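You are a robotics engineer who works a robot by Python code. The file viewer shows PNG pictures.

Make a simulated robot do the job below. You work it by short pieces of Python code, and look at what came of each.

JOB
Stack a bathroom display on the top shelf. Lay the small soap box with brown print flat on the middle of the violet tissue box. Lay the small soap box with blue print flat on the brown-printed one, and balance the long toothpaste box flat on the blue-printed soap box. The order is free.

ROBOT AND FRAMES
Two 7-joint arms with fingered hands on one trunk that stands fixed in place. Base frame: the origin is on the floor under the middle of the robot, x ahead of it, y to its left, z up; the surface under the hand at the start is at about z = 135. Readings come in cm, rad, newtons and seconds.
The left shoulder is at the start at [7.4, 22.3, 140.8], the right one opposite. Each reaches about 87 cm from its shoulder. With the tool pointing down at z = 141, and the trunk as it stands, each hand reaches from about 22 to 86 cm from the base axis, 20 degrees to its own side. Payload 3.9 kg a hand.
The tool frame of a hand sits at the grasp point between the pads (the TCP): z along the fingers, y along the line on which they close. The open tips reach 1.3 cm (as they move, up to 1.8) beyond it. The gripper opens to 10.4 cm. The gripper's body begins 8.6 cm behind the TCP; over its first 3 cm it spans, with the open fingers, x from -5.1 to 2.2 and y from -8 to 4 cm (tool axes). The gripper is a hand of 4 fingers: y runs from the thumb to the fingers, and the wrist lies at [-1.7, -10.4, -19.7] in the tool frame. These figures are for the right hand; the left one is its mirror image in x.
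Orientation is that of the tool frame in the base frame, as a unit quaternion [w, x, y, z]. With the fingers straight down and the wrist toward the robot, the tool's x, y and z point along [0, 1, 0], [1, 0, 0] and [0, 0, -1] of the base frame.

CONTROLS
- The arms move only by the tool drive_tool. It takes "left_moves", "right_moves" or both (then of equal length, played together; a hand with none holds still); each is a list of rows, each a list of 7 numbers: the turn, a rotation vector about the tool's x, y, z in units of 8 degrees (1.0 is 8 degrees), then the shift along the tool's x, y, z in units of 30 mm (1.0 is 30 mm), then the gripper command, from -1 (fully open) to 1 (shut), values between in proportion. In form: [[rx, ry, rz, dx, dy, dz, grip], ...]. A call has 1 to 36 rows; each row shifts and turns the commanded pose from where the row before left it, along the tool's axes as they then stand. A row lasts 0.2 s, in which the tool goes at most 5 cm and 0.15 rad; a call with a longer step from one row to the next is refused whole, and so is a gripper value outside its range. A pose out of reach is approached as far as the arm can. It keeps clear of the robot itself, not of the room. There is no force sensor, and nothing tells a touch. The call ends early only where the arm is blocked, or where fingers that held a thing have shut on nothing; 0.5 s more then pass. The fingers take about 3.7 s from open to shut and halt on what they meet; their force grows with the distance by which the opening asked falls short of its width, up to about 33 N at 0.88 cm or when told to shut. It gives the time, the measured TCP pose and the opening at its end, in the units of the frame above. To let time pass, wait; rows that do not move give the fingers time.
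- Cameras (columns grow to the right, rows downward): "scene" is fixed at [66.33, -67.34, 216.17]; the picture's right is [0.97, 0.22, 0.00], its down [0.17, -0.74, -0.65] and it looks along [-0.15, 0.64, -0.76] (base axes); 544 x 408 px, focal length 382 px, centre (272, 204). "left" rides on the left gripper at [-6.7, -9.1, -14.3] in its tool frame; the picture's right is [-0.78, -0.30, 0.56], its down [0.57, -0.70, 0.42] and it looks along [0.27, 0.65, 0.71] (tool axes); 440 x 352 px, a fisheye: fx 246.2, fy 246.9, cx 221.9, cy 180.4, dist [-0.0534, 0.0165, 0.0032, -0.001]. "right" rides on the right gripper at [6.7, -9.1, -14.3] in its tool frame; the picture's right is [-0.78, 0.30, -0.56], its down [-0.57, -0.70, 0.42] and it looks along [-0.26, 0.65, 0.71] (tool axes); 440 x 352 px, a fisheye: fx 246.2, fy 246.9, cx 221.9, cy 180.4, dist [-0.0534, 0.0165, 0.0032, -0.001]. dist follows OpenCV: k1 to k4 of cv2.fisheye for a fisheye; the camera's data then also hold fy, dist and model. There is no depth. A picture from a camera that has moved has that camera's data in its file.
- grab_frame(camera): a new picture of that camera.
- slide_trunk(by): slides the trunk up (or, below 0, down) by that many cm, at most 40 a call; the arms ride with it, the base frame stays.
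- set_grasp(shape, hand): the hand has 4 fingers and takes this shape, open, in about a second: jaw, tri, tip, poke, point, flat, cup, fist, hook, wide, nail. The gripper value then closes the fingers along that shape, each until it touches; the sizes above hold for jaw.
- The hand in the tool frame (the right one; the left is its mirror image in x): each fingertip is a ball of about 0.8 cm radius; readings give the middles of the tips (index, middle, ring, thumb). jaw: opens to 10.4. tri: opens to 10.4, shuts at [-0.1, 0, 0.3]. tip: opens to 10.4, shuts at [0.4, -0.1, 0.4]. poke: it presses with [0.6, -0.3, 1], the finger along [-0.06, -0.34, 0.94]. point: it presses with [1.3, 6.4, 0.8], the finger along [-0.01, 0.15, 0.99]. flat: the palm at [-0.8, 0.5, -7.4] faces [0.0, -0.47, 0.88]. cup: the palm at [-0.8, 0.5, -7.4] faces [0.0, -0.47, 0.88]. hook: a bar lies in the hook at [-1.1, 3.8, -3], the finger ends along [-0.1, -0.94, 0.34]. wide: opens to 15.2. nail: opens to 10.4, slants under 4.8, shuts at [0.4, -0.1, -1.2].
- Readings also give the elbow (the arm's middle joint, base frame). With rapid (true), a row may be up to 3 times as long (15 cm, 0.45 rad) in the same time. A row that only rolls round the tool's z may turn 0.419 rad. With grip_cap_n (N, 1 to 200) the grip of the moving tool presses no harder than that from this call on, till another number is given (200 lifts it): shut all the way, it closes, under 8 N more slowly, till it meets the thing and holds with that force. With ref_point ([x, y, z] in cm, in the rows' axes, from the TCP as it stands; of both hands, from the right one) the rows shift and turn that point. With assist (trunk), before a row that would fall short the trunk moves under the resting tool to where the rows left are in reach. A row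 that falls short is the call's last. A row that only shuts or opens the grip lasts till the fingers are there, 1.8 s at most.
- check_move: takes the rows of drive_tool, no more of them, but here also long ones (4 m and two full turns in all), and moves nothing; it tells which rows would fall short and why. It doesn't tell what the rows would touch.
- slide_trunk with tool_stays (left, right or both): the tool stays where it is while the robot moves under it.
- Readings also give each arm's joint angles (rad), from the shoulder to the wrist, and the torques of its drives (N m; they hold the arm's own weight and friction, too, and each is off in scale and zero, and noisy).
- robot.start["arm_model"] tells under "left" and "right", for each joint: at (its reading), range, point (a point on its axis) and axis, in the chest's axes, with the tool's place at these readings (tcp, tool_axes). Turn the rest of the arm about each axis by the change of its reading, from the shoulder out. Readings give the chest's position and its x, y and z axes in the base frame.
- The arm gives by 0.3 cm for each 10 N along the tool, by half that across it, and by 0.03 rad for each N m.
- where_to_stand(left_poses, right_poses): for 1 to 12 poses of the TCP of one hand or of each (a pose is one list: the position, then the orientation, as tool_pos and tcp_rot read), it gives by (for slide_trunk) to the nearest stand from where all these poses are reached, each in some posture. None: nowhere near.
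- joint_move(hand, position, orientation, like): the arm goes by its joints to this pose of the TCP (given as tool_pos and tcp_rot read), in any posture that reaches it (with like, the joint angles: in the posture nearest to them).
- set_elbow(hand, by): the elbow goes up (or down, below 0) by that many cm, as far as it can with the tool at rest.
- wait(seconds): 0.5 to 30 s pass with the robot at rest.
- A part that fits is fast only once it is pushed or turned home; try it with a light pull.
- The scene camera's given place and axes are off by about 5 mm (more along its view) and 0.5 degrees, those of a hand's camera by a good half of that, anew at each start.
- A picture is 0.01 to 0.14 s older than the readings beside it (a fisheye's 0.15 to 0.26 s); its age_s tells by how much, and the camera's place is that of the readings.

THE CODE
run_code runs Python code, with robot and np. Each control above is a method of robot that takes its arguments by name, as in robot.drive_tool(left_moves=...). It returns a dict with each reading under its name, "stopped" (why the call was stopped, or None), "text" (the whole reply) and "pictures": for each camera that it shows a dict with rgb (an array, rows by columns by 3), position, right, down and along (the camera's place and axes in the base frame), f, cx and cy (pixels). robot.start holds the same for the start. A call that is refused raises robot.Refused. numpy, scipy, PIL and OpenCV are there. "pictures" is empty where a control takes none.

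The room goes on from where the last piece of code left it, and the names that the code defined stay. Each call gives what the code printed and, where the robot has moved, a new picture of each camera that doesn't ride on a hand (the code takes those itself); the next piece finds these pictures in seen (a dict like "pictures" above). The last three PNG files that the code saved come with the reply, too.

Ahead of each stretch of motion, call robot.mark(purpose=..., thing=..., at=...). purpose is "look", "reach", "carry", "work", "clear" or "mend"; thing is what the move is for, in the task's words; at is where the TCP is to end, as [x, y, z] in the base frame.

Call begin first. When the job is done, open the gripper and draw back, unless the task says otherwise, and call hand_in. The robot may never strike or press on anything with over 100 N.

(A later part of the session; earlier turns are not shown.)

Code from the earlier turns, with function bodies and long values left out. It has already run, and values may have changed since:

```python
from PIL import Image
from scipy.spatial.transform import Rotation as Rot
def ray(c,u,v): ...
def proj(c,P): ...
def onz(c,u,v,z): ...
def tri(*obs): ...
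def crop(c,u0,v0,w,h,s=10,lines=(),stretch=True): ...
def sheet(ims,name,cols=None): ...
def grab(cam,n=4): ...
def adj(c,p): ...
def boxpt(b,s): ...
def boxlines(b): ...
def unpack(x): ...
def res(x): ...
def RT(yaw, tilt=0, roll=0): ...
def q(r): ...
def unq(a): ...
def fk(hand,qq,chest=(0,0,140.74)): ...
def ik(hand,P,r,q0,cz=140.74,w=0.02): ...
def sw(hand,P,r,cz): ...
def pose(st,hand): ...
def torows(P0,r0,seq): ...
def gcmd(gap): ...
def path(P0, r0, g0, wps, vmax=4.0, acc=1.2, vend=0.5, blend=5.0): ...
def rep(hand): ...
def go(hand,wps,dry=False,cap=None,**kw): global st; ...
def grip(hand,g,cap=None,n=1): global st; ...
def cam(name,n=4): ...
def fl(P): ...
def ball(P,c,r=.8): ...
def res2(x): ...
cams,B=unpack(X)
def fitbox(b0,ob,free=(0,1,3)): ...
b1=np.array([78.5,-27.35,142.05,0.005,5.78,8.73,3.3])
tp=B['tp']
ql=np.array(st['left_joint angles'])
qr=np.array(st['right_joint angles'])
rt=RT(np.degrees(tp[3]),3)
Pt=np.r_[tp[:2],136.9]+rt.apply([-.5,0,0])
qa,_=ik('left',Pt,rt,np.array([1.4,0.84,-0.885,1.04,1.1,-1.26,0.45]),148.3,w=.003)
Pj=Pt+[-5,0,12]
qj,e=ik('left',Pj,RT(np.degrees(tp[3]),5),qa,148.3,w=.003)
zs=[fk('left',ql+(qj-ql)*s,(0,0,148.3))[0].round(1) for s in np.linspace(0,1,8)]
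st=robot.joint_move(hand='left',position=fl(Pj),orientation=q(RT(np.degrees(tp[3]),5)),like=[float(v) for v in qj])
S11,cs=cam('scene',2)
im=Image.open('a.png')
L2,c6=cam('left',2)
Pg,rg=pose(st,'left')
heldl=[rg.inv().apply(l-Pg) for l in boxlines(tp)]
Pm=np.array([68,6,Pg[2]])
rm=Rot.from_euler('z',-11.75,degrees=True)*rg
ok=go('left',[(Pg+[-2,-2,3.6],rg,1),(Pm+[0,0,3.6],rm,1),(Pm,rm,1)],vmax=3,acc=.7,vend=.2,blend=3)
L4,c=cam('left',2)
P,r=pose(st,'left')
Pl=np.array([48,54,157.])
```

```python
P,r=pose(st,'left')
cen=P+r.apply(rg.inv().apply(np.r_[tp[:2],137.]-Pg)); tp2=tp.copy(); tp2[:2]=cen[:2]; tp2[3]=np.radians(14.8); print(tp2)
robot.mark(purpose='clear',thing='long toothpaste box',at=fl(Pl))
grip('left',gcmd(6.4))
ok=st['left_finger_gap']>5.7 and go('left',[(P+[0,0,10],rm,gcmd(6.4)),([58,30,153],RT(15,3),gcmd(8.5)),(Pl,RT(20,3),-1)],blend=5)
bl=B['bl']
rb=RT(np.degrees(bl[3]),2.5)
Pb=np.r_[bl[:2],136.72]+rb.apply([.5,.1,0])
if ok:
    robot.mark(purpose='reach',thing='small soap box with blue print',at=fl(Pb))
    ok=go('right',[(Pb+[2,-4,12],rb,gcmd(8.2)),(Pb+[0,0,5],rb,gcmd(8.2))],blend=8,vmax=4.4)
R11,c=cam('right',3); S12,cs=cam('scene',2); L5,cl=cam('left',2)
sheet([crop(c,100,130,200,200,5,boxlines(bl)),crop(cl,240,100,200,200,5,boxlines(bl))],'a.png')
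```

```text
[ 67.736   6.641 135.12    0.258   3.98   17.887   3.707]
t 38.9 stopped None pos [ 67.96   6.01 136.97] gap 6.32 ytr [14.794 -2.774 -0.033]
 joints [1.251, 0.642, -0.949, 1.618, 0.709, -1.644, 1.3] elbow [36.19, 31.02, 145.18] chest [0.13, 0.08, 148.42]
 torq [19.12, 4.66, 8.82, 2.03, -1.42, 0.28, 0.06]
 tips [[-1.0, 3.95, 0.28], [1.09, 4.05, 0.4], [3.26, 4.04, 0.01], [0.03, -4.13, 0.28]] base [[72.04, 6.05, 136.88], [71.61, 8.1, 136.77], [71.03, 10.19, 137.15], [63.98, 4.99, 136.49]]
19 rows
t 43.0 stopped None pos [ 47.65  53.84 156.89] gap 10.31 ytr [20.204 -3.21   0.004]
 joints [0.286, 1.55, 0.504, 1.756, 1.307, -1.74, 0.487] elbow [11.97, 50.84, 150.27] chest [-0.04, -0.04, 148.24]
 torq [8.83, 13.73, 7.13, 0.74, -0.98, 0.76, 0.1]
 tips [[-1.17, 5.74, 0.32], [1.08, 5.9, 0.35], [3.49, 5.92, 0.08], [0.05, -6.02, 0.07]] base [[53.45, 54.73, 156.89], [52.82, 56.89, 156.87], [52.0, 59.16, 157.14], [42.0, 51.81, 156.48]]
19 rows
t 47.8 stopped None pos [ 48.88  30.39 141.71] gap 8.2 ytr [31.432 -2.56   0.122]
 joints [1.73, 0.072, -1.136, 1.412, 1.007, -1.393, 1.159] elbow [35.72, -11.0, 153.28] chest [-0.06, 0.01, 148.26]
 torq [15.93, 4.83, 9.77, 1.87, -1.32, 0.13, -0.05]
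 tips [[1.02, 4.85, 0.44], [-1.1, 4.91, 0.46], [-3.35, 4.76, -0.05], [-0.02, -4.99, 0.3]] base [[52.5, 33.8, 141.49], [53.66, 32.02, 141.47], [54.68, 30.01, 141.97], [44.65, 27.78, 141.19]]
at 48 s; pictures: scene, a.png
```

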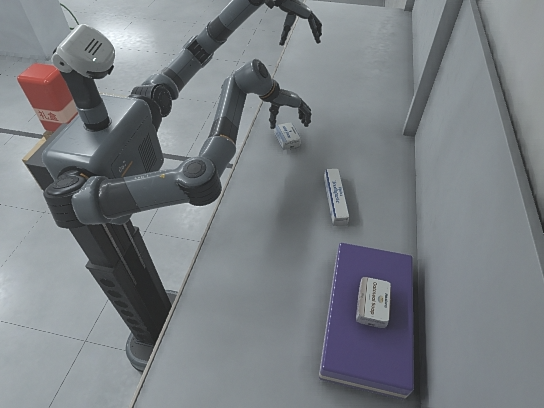

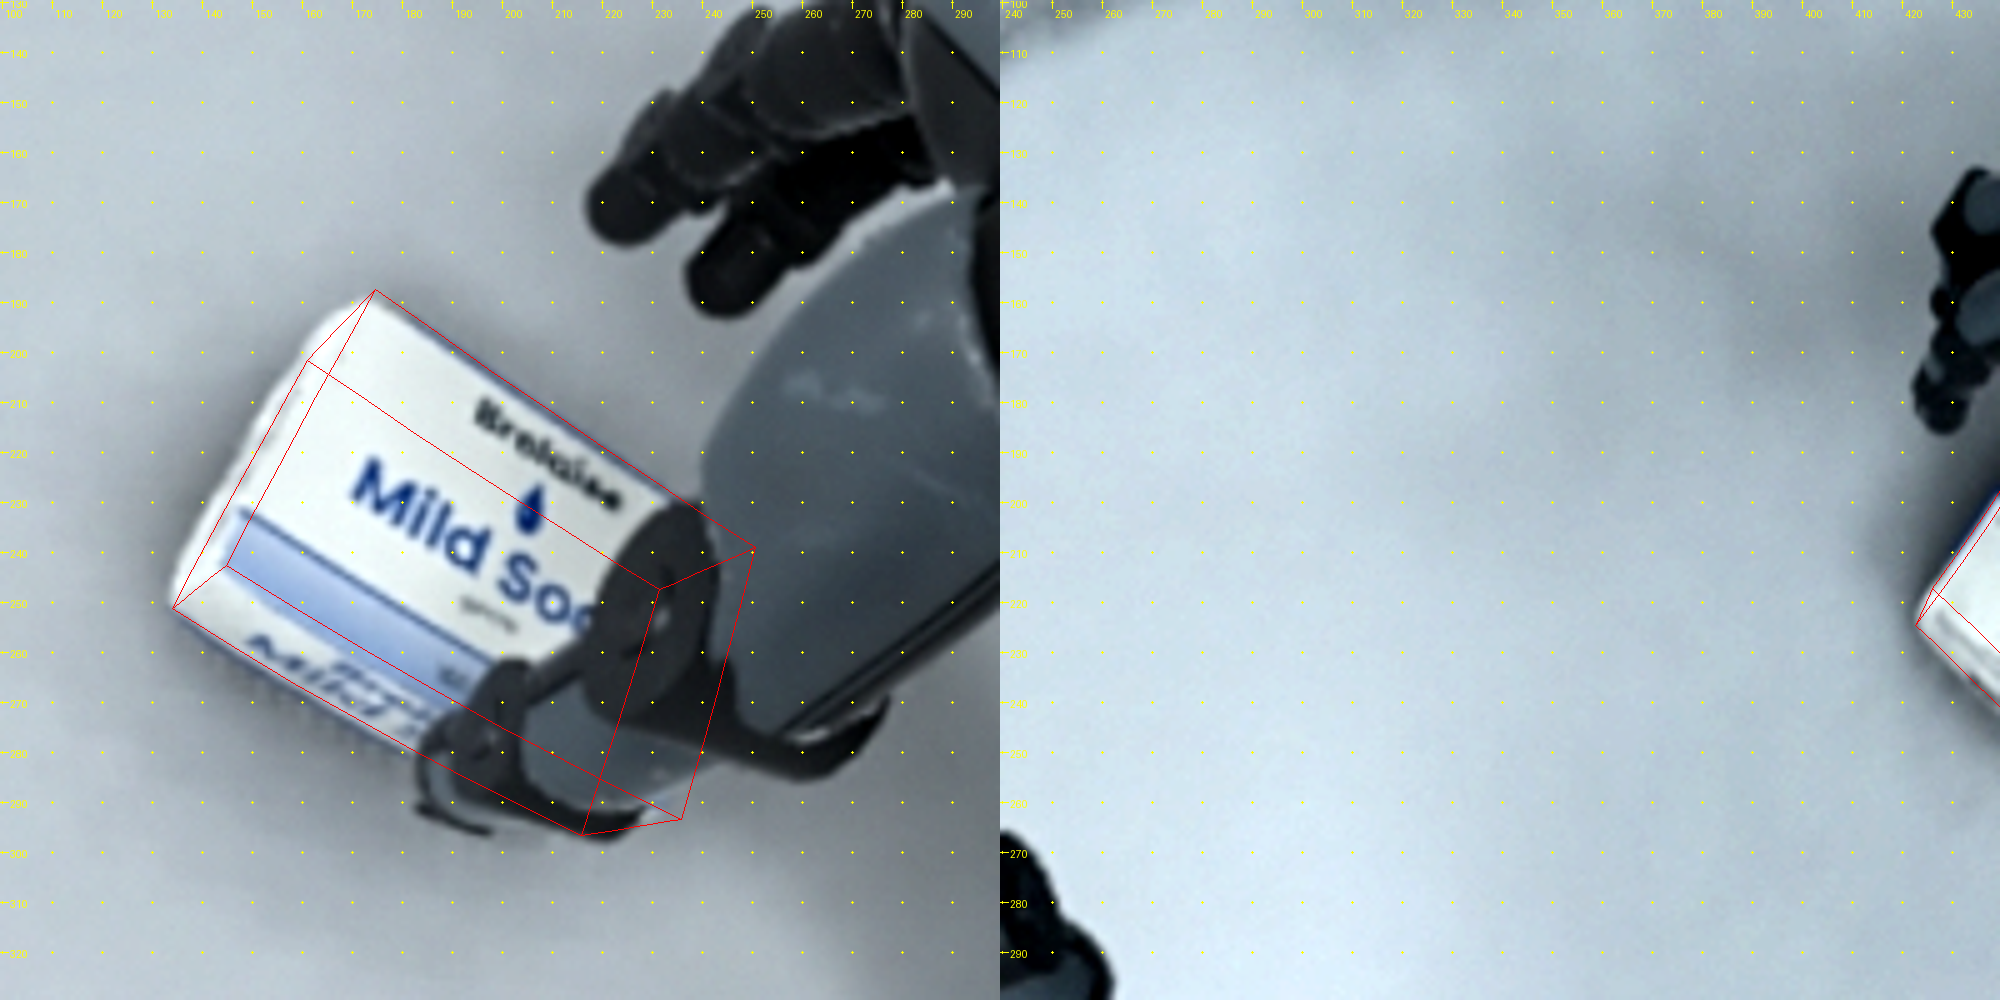

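```python
Pb=np.r_[bl[:2],136.72]+rb.apply([.62,.1,0])
ok=go('right',[(Pb,rb,gcmd(8.2))],vmax=1.5,acc=.8,vend=.3)
if ok: grip('right',1,cap=18)
R12,c6=cam('right',2)
Pg,rg=pose(st,'right')
heldl=[rg.inv().apply(l-Pg) for l in boxlines(bl)]
Pp=np.array([78.85,-26.75,146.9])
robot.mark(purpose='carry',thing='small soap box with blue print',at=fl(Pp))
if ok and 5.1<st['right_finger_gap']<6.4:
    go('right',[(Pg+[0,0,2.5],rg,1)],vmax=1.0,acc=.7,vend=.7)
R13,c=cam('right',2)
P,r=pose(st,'right')
sheet([crop(c6,130,130,180,180,5,boxlines(bl)),crop(c,130,130,180,180,5,[P+r.apply(l) for l in heldl])],'a.png')
```

```text
6 rows
t 49.3 stopped None pos [ 49.16  30.15 136.97] gap 8.2 ytr [31.432 -2.56   0.122]
 joints [1.646, 0.07, -1.208, 1.449, 0.93, -1.344, 1.201] elbow [36.59, -11.77, 150.63] chest [-0.04, -0.02, 148.26]
 torq [16.16, 3.22, 10.05, 1.81, -1.35, 0.24, -0.02]
 tips [[1.02, 4.85, 0.44], [-1.1, 4.91, 0.46], [-3.35, 4.76, -0.05], [-0.02, -4.99, 0.3]] base [[52.78, 33.56, 136.75], [53.94, 31.78, 136.73], [54.96, 29.77, 137.23], [44.93, 27.54, 136.45]]
t 51.0 stopped None pos [ 49.16  30.17 136.95] gap 5.55 ytr [31.432 -2.56   0.122]
 joints [1.646, 0.07, -1.208, 1.447, 0.93, -1.344, 1.199] elbow [36.29, -11.29, 150.57] chest [-0.06, -0.04, 148.26]
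 torq [16.93, 3.39, 10.52, 1.65, -1.24, 0.02, -0.08]
 tips [[1.06, 3.4, 0.32], [-1.08, 3.4, 0.43], [-3.21, 3.37, 0.01], [0.03, -3.85, 0.31]] base [[51.52, 32.85, 136.78], [52.64, 31.03, 136.67], [53.71, 29.19, 137.08], [45.87, 28.2, 136.47]]
4 rows
t 52.3 stopped None pos [ 49.2   30.11 139.32] gap 5.49 ytr [30.919 -2.559  0.133]
 joints [1.682, 0.065, -1.164, 1.426, 0.962, -1.379, 1.18] elbow [36.17, -11.34, 151.62] chest [-0.03, -0.01, 148.26]
 torq [16.81, 3.68, 10.33, 2.17, -1.46, 0.28, 0.0]
 tips [[1.06, 3.4, 0.32], [-1.08, 3.4, 0.43], [-3.21, 3.37, 0.01], [-0.1, -3.84, 0.27]] base [[51.58, 32.77, 139.15], [52.68, 30.94, 139.04], [53.74, 29.09, 139.45], [45.97, 28.06, 138.88]]
at 52 s; pictures: scene, a.png
```

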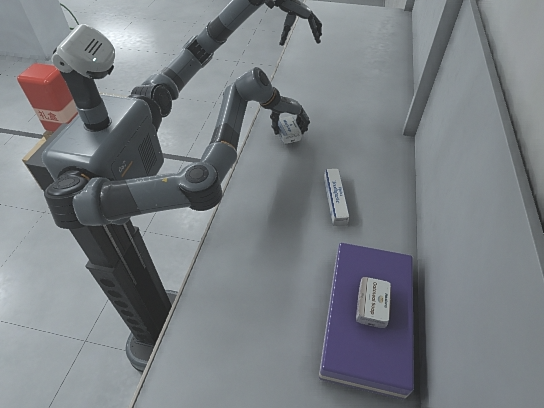

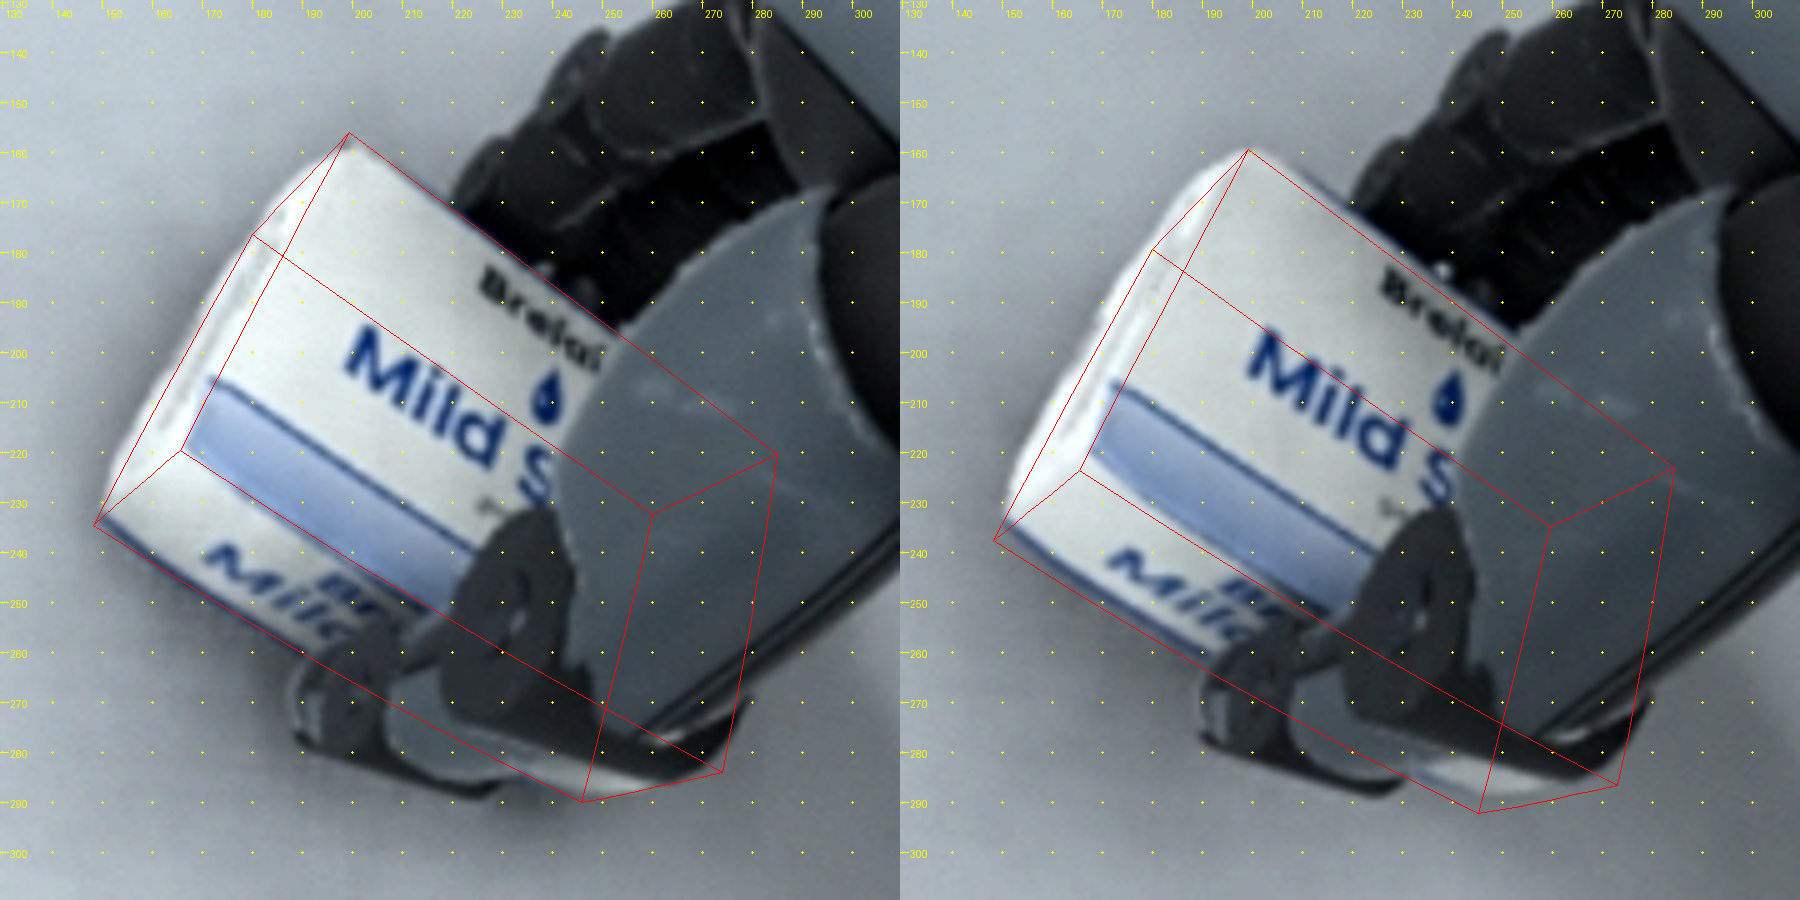

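```python
rp=RT(0.3,2.6)
Pp=np.array([78.8,-26.8,147.0])
if go('right',[(Pg+[1.5,-2,11.5],Rot.from_euler('z',-1,degrees=True)*rg,1),(Pp+[-3,5,4],rp,1),(Pp+[0,0,1.7],rp,1)],blend=6,vmax=3.6,acc=.9):
    R14,c=cam('right',2); S14,cs=cam('scene',2); L6,cl=cam('left',2)
    P,r=pose(st,'right'); ls=boxlines(b1)+[P+r.apply(l) for l in heldl]
    print('held centre',P+r.apply(rg.inv().apply(np.r_[bl[:2],135.12]-Pg)))
    sheet([crop(c,120,130,180,180,5,ls),crop(cs,330,255,90,90,10,ls)],'a.png')
```

```text
24 rows
t 58.3 stopped None pos [ 78.88 -26.6  148.94] gap 5.48 ytr [ 0.499 -2.509 -0.578]
 joints [1.527, 0.813, -0.902, 0.937, 1.148, -1.311, 0.396] elbow [35.41, -33.01, 154.39] chest [0.1, -0.03, 148.32]
 torq [23.03, 5.16, 7.89, 3.8, -1.11, 0.62, -0.01]
 tips [[0.98, 3.19, 0.45], [-1.08, 3.4, 0.43], [-3.21, 3.37, 0.01], [0.05, -3.88, 0.33]] base [[82.08, -25.6, 148.62], [82.3, -27.65, 148.67], [82.27, -29.78, 149.11], [75.02, -26.59, 148.44]]
held centre [ 78.765 -27.028 147.115]
at 58 s; pictures: scene, a.png
```

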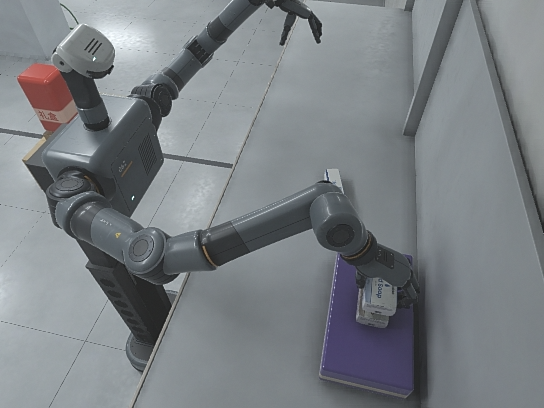

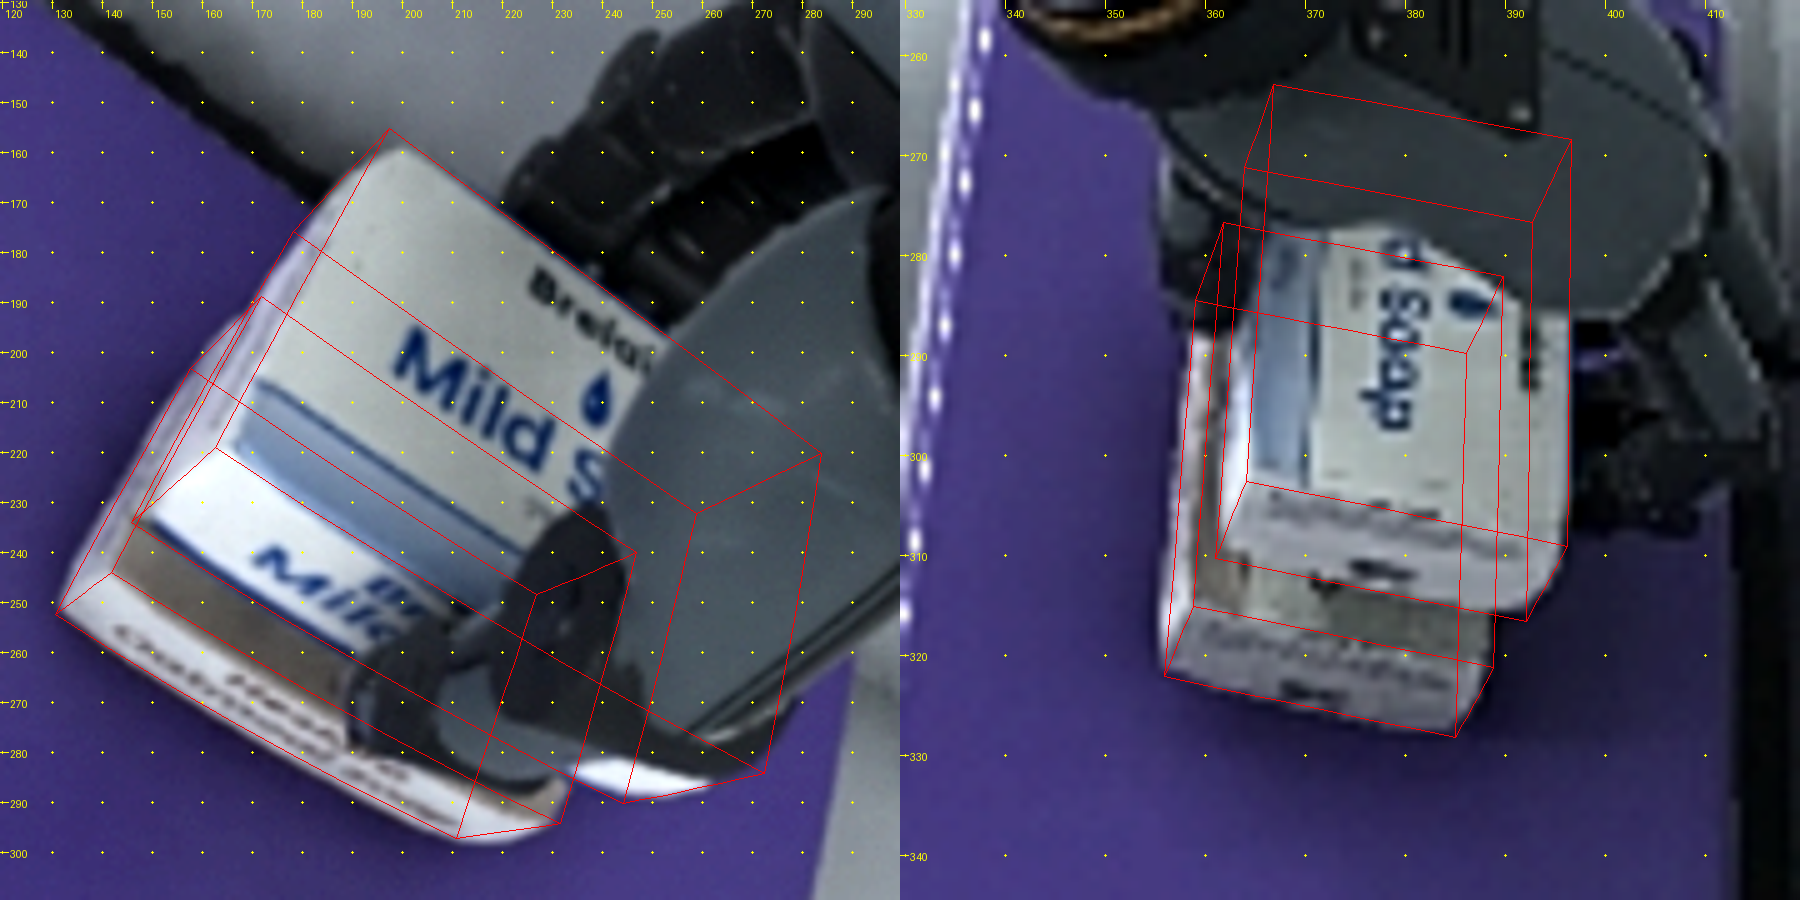

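```python
P,r=pose(st,'right')
go('right',[(P+[-.12,-.2,-1.9],RT(.4,2.5,-.2),1)],vmax=.7,acc=.7,vend=.2)
R15,c=cam('right',2); S15,cs=cam('scene',2)
P,r=pose(st,'right'); ls=boxlines(b1)+[P+r.apply(l) for l in heldl]
sheet([crop(c,120,130,180,180,5),crop(cs,330,255,90,90,10)],'a.png')
```

```text
4 rows
t 59.5 stopped None pos [ 78.6  -26.76 147.19] gap 5.46 ytr [ 0.488 -2.349 -0.091]
 joints [1.478, 0.836, -0.89, 0.995, 1.141, -1.297, 0.424] elbow [34.98, -34.27, 153.4] chest [0.06, -0.0, 148.33]
 torq [22.28, 4.06, 7.45, 3.46, -0.8, 0.25, -0.08]
 tips [[0.98, 3.19, 0.45], [-1.08, 3.4, 0.43], [-3.21, 3.37, 0.01], [0.05, -3.88, 0.33]] base [[81.8, -25.75, 146.87], [82.02, -27.81, 146.9], [81.99, -29.94, 147.32], [74.74, -26.74, 146.7]]
at 60 s; pictures: scene, a.png
```

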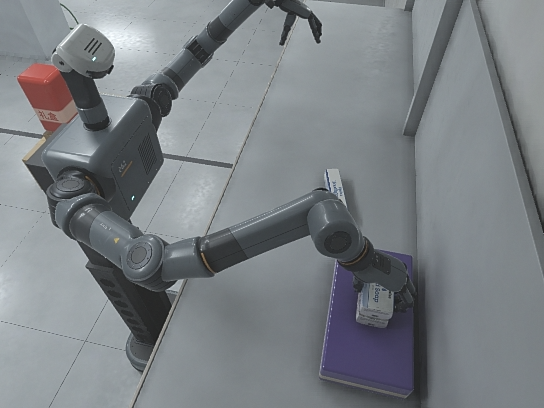

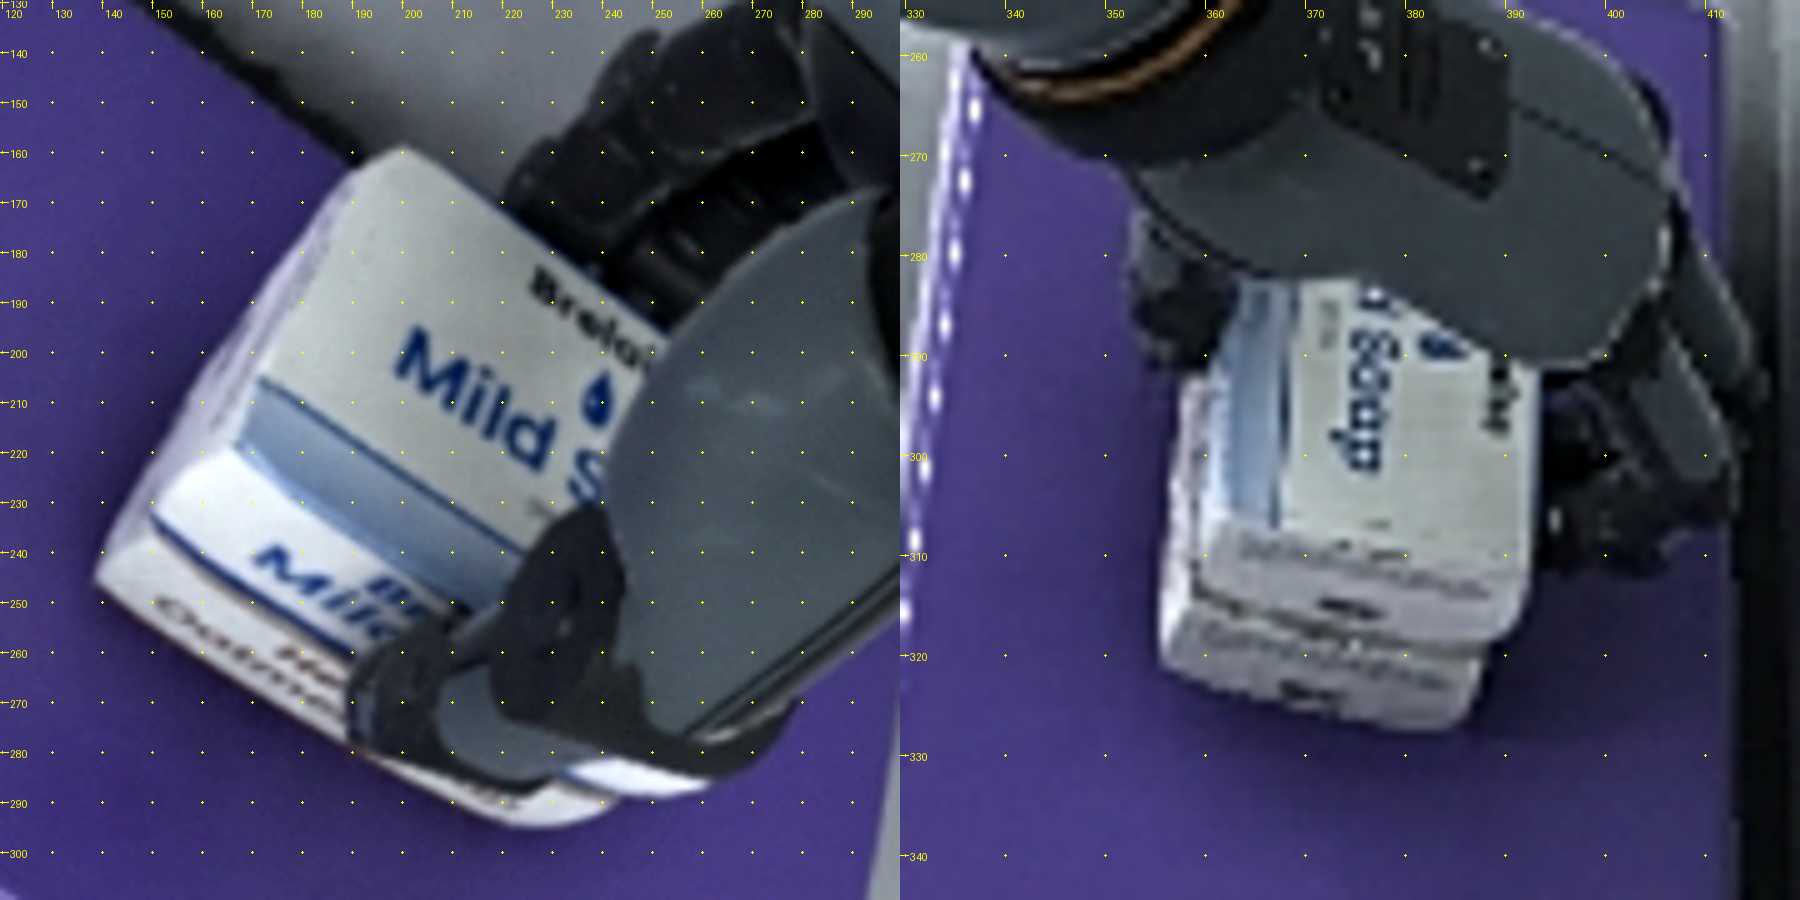

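```python
P0,r0=pose(st,'right')
Pw=P0+[-1,2.5,6.8]
robot.mark(purpose='clear',thing='small soap box with blue print',at=fl(Pw))
grip('right',gcmd(8.2))
ok=st['right_finger_gap']>7.5 and go('right',[(P0+[0,0,5.2],RT(0,6),gcmd(8.2)),(Pw,RT(1,6),gcmd(8.2))],vmax=2.5,acc=.8,blend=2,vend=1.2)
R16,c16=cam('right',2)
rt=RT(np.degrees(tp2[3]),3.5); Pt=np.r_[tp2[:2],136.95]+rt.apply([.5,.1,0])
if ok:
    robot.mark(purpose='reach',thing='long toothpaste box',at=fl(Pt))
    go('right',[(Pt+[1.5,-4,14],rt,gcmd(6.6)),(Pt+[0,0,5],rt,gcmd(6.6))],blend=8)
R17,c=cam('right',3); S17,cs=cam('scene',3)
b2=np.array([78.6,-27.25,145.35,0.005,5.8,8.8,3.3])
sheet([crop(c,70,110,240,240,4,boxlines(tp2)),crop(cs,300,155,80,80,12,boxlines(tp2))],'a.png')
sheet([crop(c16,120,160,180,180,5,boxlines(b2)),crop(cs,330,255,90,90,10,boxlines(b2))],'b.png')
```

```text
t 60.7 stopped None pos [ 78.74 -26.65 147.08] gap 8.32 ytr [ 0.488 -2.349 -0.091]
 joints [1.477, 0.836, -0.892, 0.997, 1.141, -1.295, 0.424] elbow [34.98, -34.22, 153.71] chest [0.09, -0.02, 148.32]
 torq [22.86, 5.11, 7.75, 3.78, -0.93, 0.58, -0.05]
 tips [[1.13, 4.79, 0.41], [-1.15, 4.83, 0.38], [-3.36, 4.92, -0.03], [0.01, -5.06, 0.24]] base [[83.53, -25.48, 146.86], [83.59, -27.76, 146.9], [83.68, -29.97, 147.32], [73.69, -26.68, 146.63]]
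6 rows
t 62.4 stopped None pos [ 77.65 -24.35 154.  ] gap 8.32 ytr [ 0.801 -6.244  0.2  ]
 joints [1.571, 0.864, -0.895, 1.058, 1.152, -1.339, 0.48] elbow [34.68, -33.94, 155.91] chest [-0.01, 0.08, 148.14]
 torq [21.77, 4.58, 8.25, 3.48, -0.99, 0.55, -0.03]
 tips [[1.06, 4.94, 0.39], [-1.15, 4.83, 0.38], [-3.36, 4.92, -0.03], [-0.01, -5.05, 0.36]] base [[82.59, -23.22, 154.15], [82.51, -25.43, 154.14], [82.59, -27.64, 154.55], [72.67, -24.43, 153.09]]
13 rows
t 65.5 stopped None pos [ 67.65   7.23 142.22] gap 6.78 ytr [14.797 -3.577 -0.138]
 joints [1.504, 0.513, -1.051, 1.447, 0.965, -1.367, 0.96] elbow [37.92, -25.29, 150.69] chest [-0.02, 0.06, 148.11]
 torq [21.02, 3.93, 9.97, 2.7, -1.17, 0.32, -0.07]
 tips [[1.12, 4.1, 0.46], [-1.09, 4.06, 0.41], [-3.3, 4.14, 0.01], [-0.01, -4.26, 0.33]] base [[71.35, 9.36, 142.01], [71.87, 7.22, 142.07], [72.49, 5.09, 142.48], [63.56, 6.14, 141.62]]
at 65 s; pictures: scene, a.png, b.png
```

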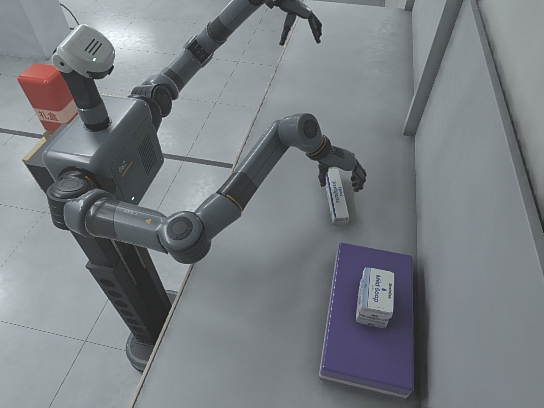

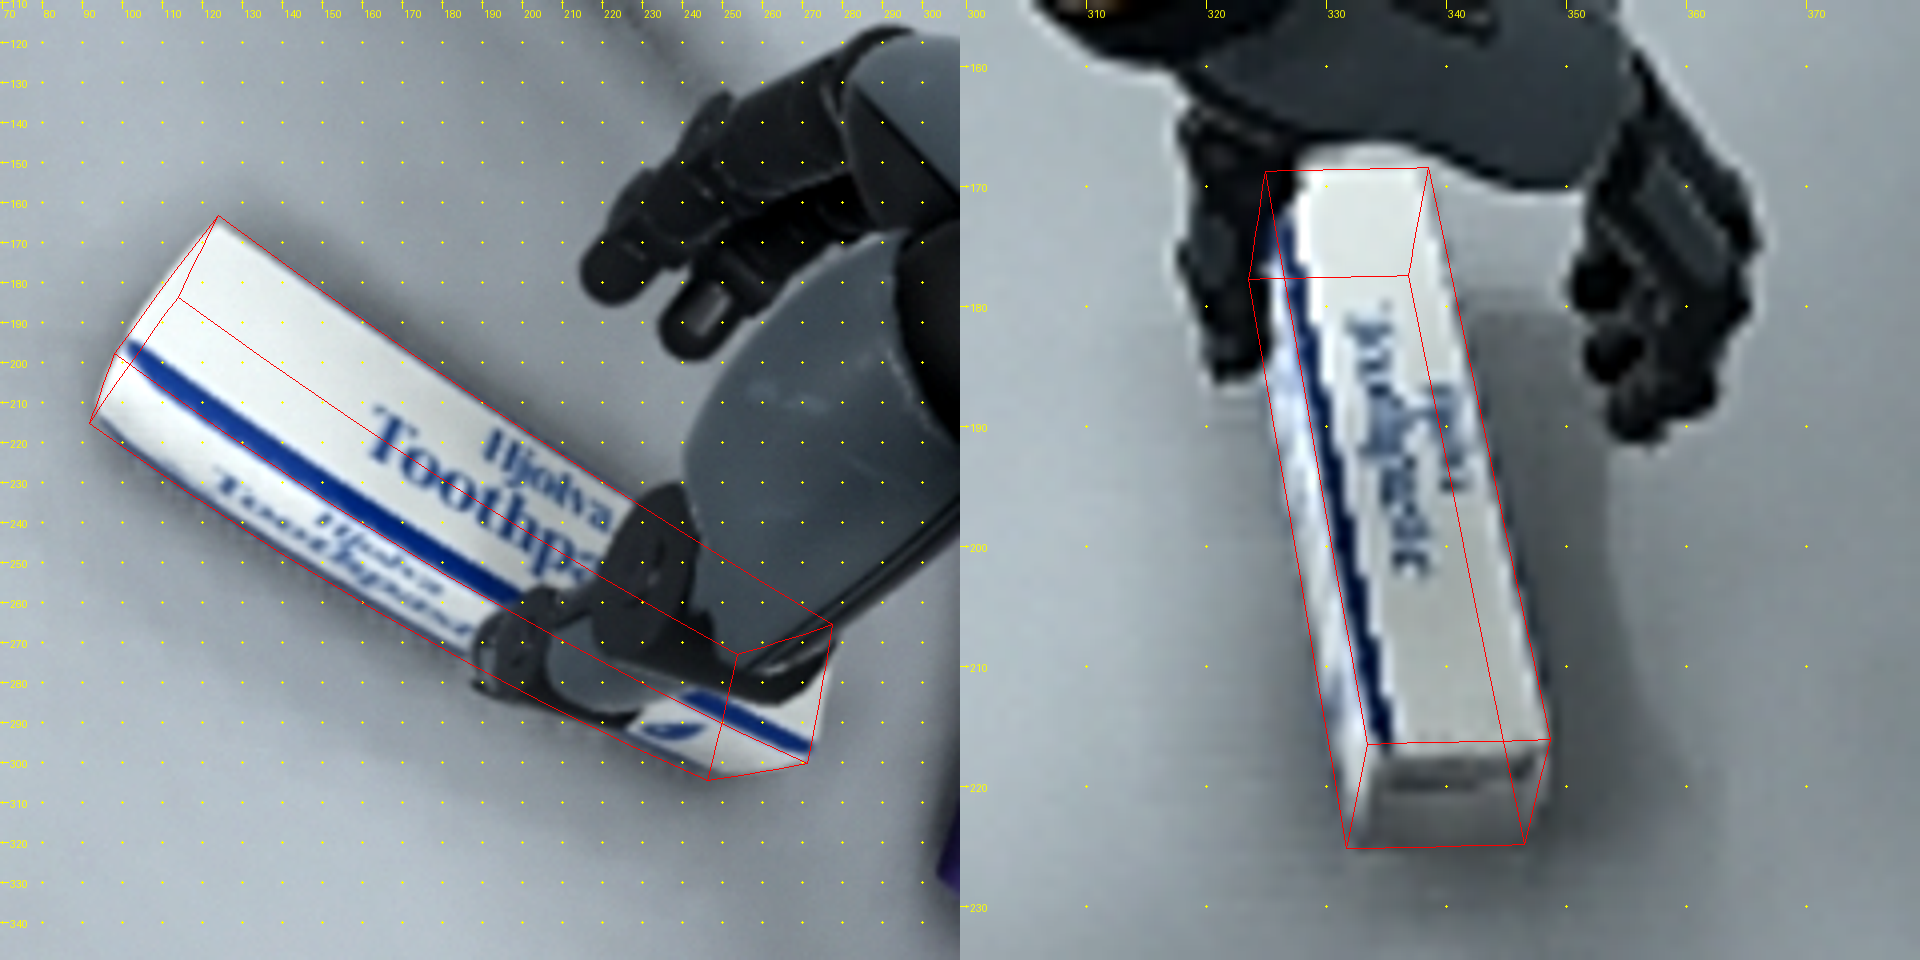

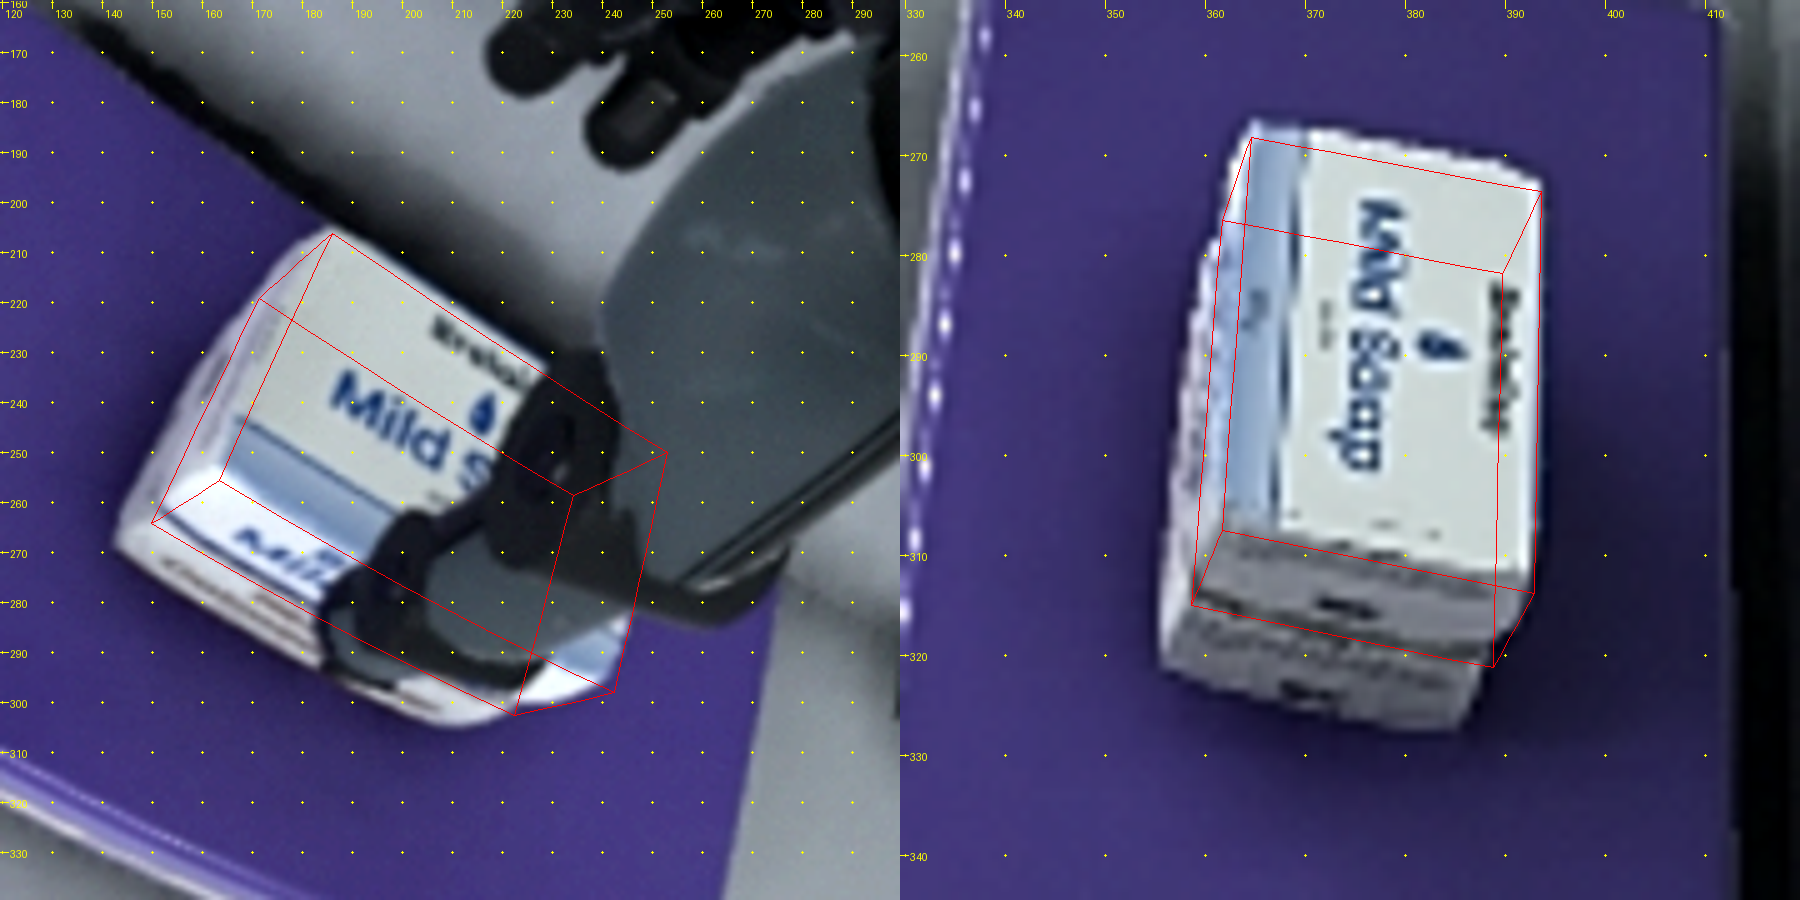

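```python
b2[:2]=78.62,-27.02
ok=go('right',[(Pt,rt,gcmd(6.6))],vmax=1.5,acc=.8,vend=.3)
if ok: grip('right',1,cap=18)
R18,c6=cam('right',2)
Pg,rg=pose(st,'right')
heldl=[rg.inv().apply(l-Pg) for l in boxlines(tp2)]
off=rg.inv().apply(np.r_[tp2[:2],135.12]-Pg)
rp=RT(.4,3.5); Pp=np.array([78.62,-27.1,148.68])-rp.apply(off); print(Pp)
robot.mark(purpose='carry',thing='long toothpaste box',at=fl(Pp))
if ok and 3.2<st['right_finger_gap']<4.6:
    go('right',[(Pg+[0,0,2.5],rg,1)],vmax=1.0,acc=.7,vend=.7)
R19,c=cam('right',2)
P,r=pose(st,'right')
sheet([crop(c6,90,80,240,240,4,boxlines(tp2)),crop(c,90,80,240,240,4,[P+r.apply(l) for l in heldl])],'a.png')
```

```text
6 rows
t 67.0 stopped None pos [ 67.65   6.98 136.69] gap 6.78 ytr [14.628 -3.207  0.16 ]
 joints [1.426, 0.52, -1.108, 1.482, 0.909, -1.295, 1.005] elbow [37.99, -26.32, 148.3] chest [-0.02, 0.06, 148.14]
 torq [20.28, 2.99, 9.75, 2.82, -1.29, 0.35, -0.02]
 tips [[1.12, 4.1, 0.46], [-1.09, 4.06, 0.41], [-3.3, 4.14, 0.01], [-0.01, -4.26, 0.33]] base [[71.35, 9.11, 136.46], [71.87, 6.96, 136.5], [72.48, 4.83, 136.9], [63.55, 5.9, 136.12]]
t 68.9 stopped None pos [ 67.61   6.98 136.68] gap 3.38 ytr [14.877 -2.978  0.265]
 joints [1.426, 0.52, -1.108, 1.482, 0.909, -1.295, 1.005] elbow [37.99, -26.32, 148.3] chest [-0.04, 0.05, 148.14]
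 torq [21.24, 2.88, 10.53, 2.61, -1.26, 0.36, -0.08]
 tips [[0.9, 2.3, 0.39], [-1.1, 2.34, 0.4], [-3.28, 2.37, 0.08], [-0.07, -2.93, 0.28]] base [[69.62, 8.45, 136.41], [70.17, 6.52, 136.4], [70.74, 4.42, 136.71], [64.81, 6.17, 136.25]]
[ 78.569 -26.733 150.238]
4 rows
t 70.0 stopped None pos [ 67.6    6.96 139.38] gap 3.3 ytr [14.784 -3.228  0.317]
 joints [1.461, 0.522, -1.079, 1.468, 0.942, -1.328, 0.983] elbow [37.83, -25.59, 149.5] chest [-0.01, 0.07, 148.14]
 torq [21.67, 3.01, 10.32, 2.57, -1.31, 0.36, -0.08]
 tips [[0.9, 2.3, 0.39], [-1.1, 2.32, 0.41], [-3.28, 2.37, 0.08], [0.02, -2.94, 0.33]] base [[69.61, 8.42, 139.13], [70.14, 6.5, 139.1], [70.73, 4.39, 139.42], [64.77, 6.24, 138.89]]
at 70 s; pictures: scene, a.png
```

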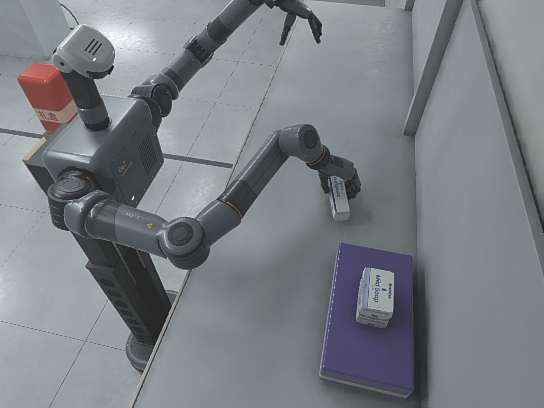

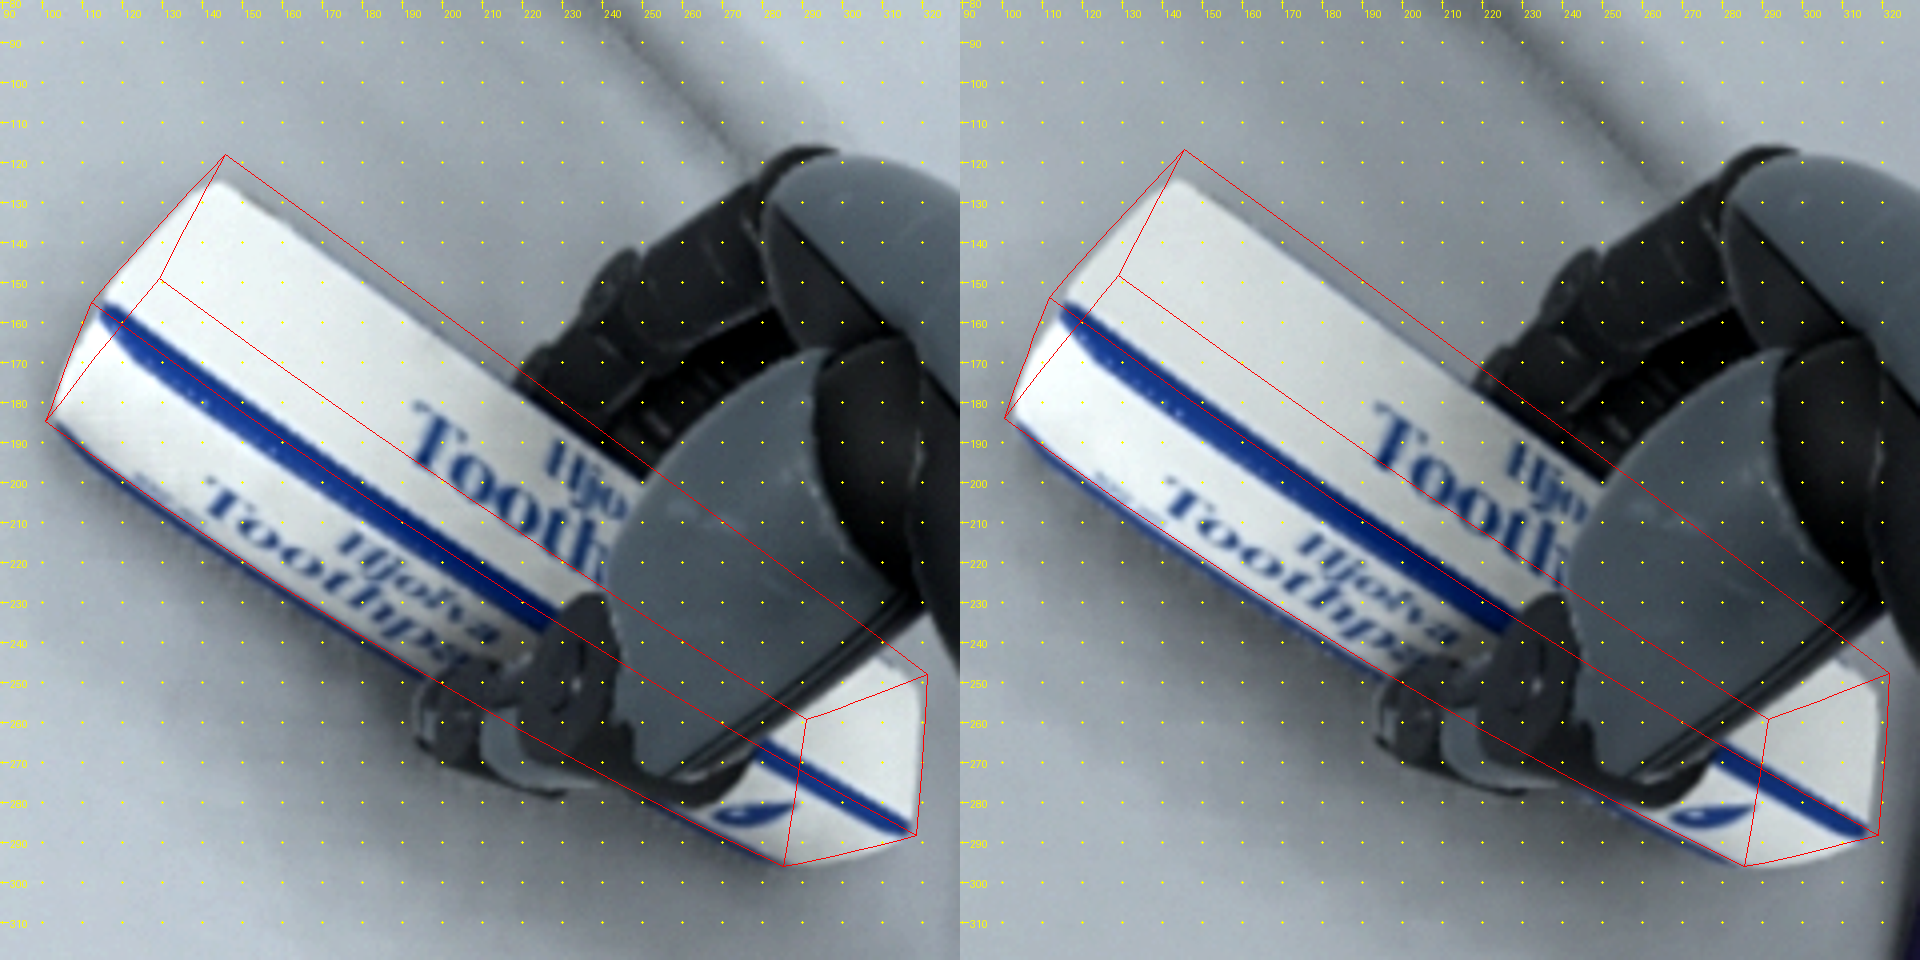

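```python
sh=np.array([0,-.35,0.05]); heldl=[l+sh for l in heldl]; off=off+sh
rp=RT(.4,3.2,.2); Pp=np.array([78.62,-27.1,148.68])-rp.apply(off); print(Pp)
robot.mark(purpose='carry',thing='long toothpaste box',at=fl(Pp))
if go('right',[(np.array([68.5,4.5,153.5]),RT(13,3.2),1),(Pp+[-1.8,5,3.7],rp,1),(Pp+[0,0,1.6],rp,1)],blend=7,vmax=3.4,acc=.9):
    R20,c=cam('right',2); S20,cs=cam('scene',2)
    P,r=pose(st,'right'); ls=boxlines(b2)+[P+r.apply(l) for l in heldl]
    print('held centre',P+r.apply(off))
    sheet([crop(c,90,80,240,240,4,ls),crop(cs,325,225,120,120,8,ls)],'a.png')
```

```text
[ 78.924 -26.736 150.309]
18 rows
t 74.0 stopped None pos [ 78.89 -26.64 151.79] gap 3.27 ytr [ 0.566 -3.324  0.065]
 joints [1.588, 0.789, -0.887, 0.864, 1.155, -1.333, 0.363] elbow [35.58, -31.89, 156.1] chest [-0.01, -0.05, 148.29]
 torq [24.51, 4.4, 7.07, 3.91, -1.01, 0.83, -0.05]
 tips [[0.9, 2.3, 0.39], [-1.1, 2.32, 0.41], [-3.28, 2.37, 0.08], [0.02, -2.94, 0.33]] base [[81.2, -25.72, 151.54], [81.24, -27.72, 151.51], [81.29, -29.9, 151.84], [75.97, -26.65, 151.29]]
held centre [ 78.591 -27.009 150.161]
at 74 s; pictures: scene, a.png
```

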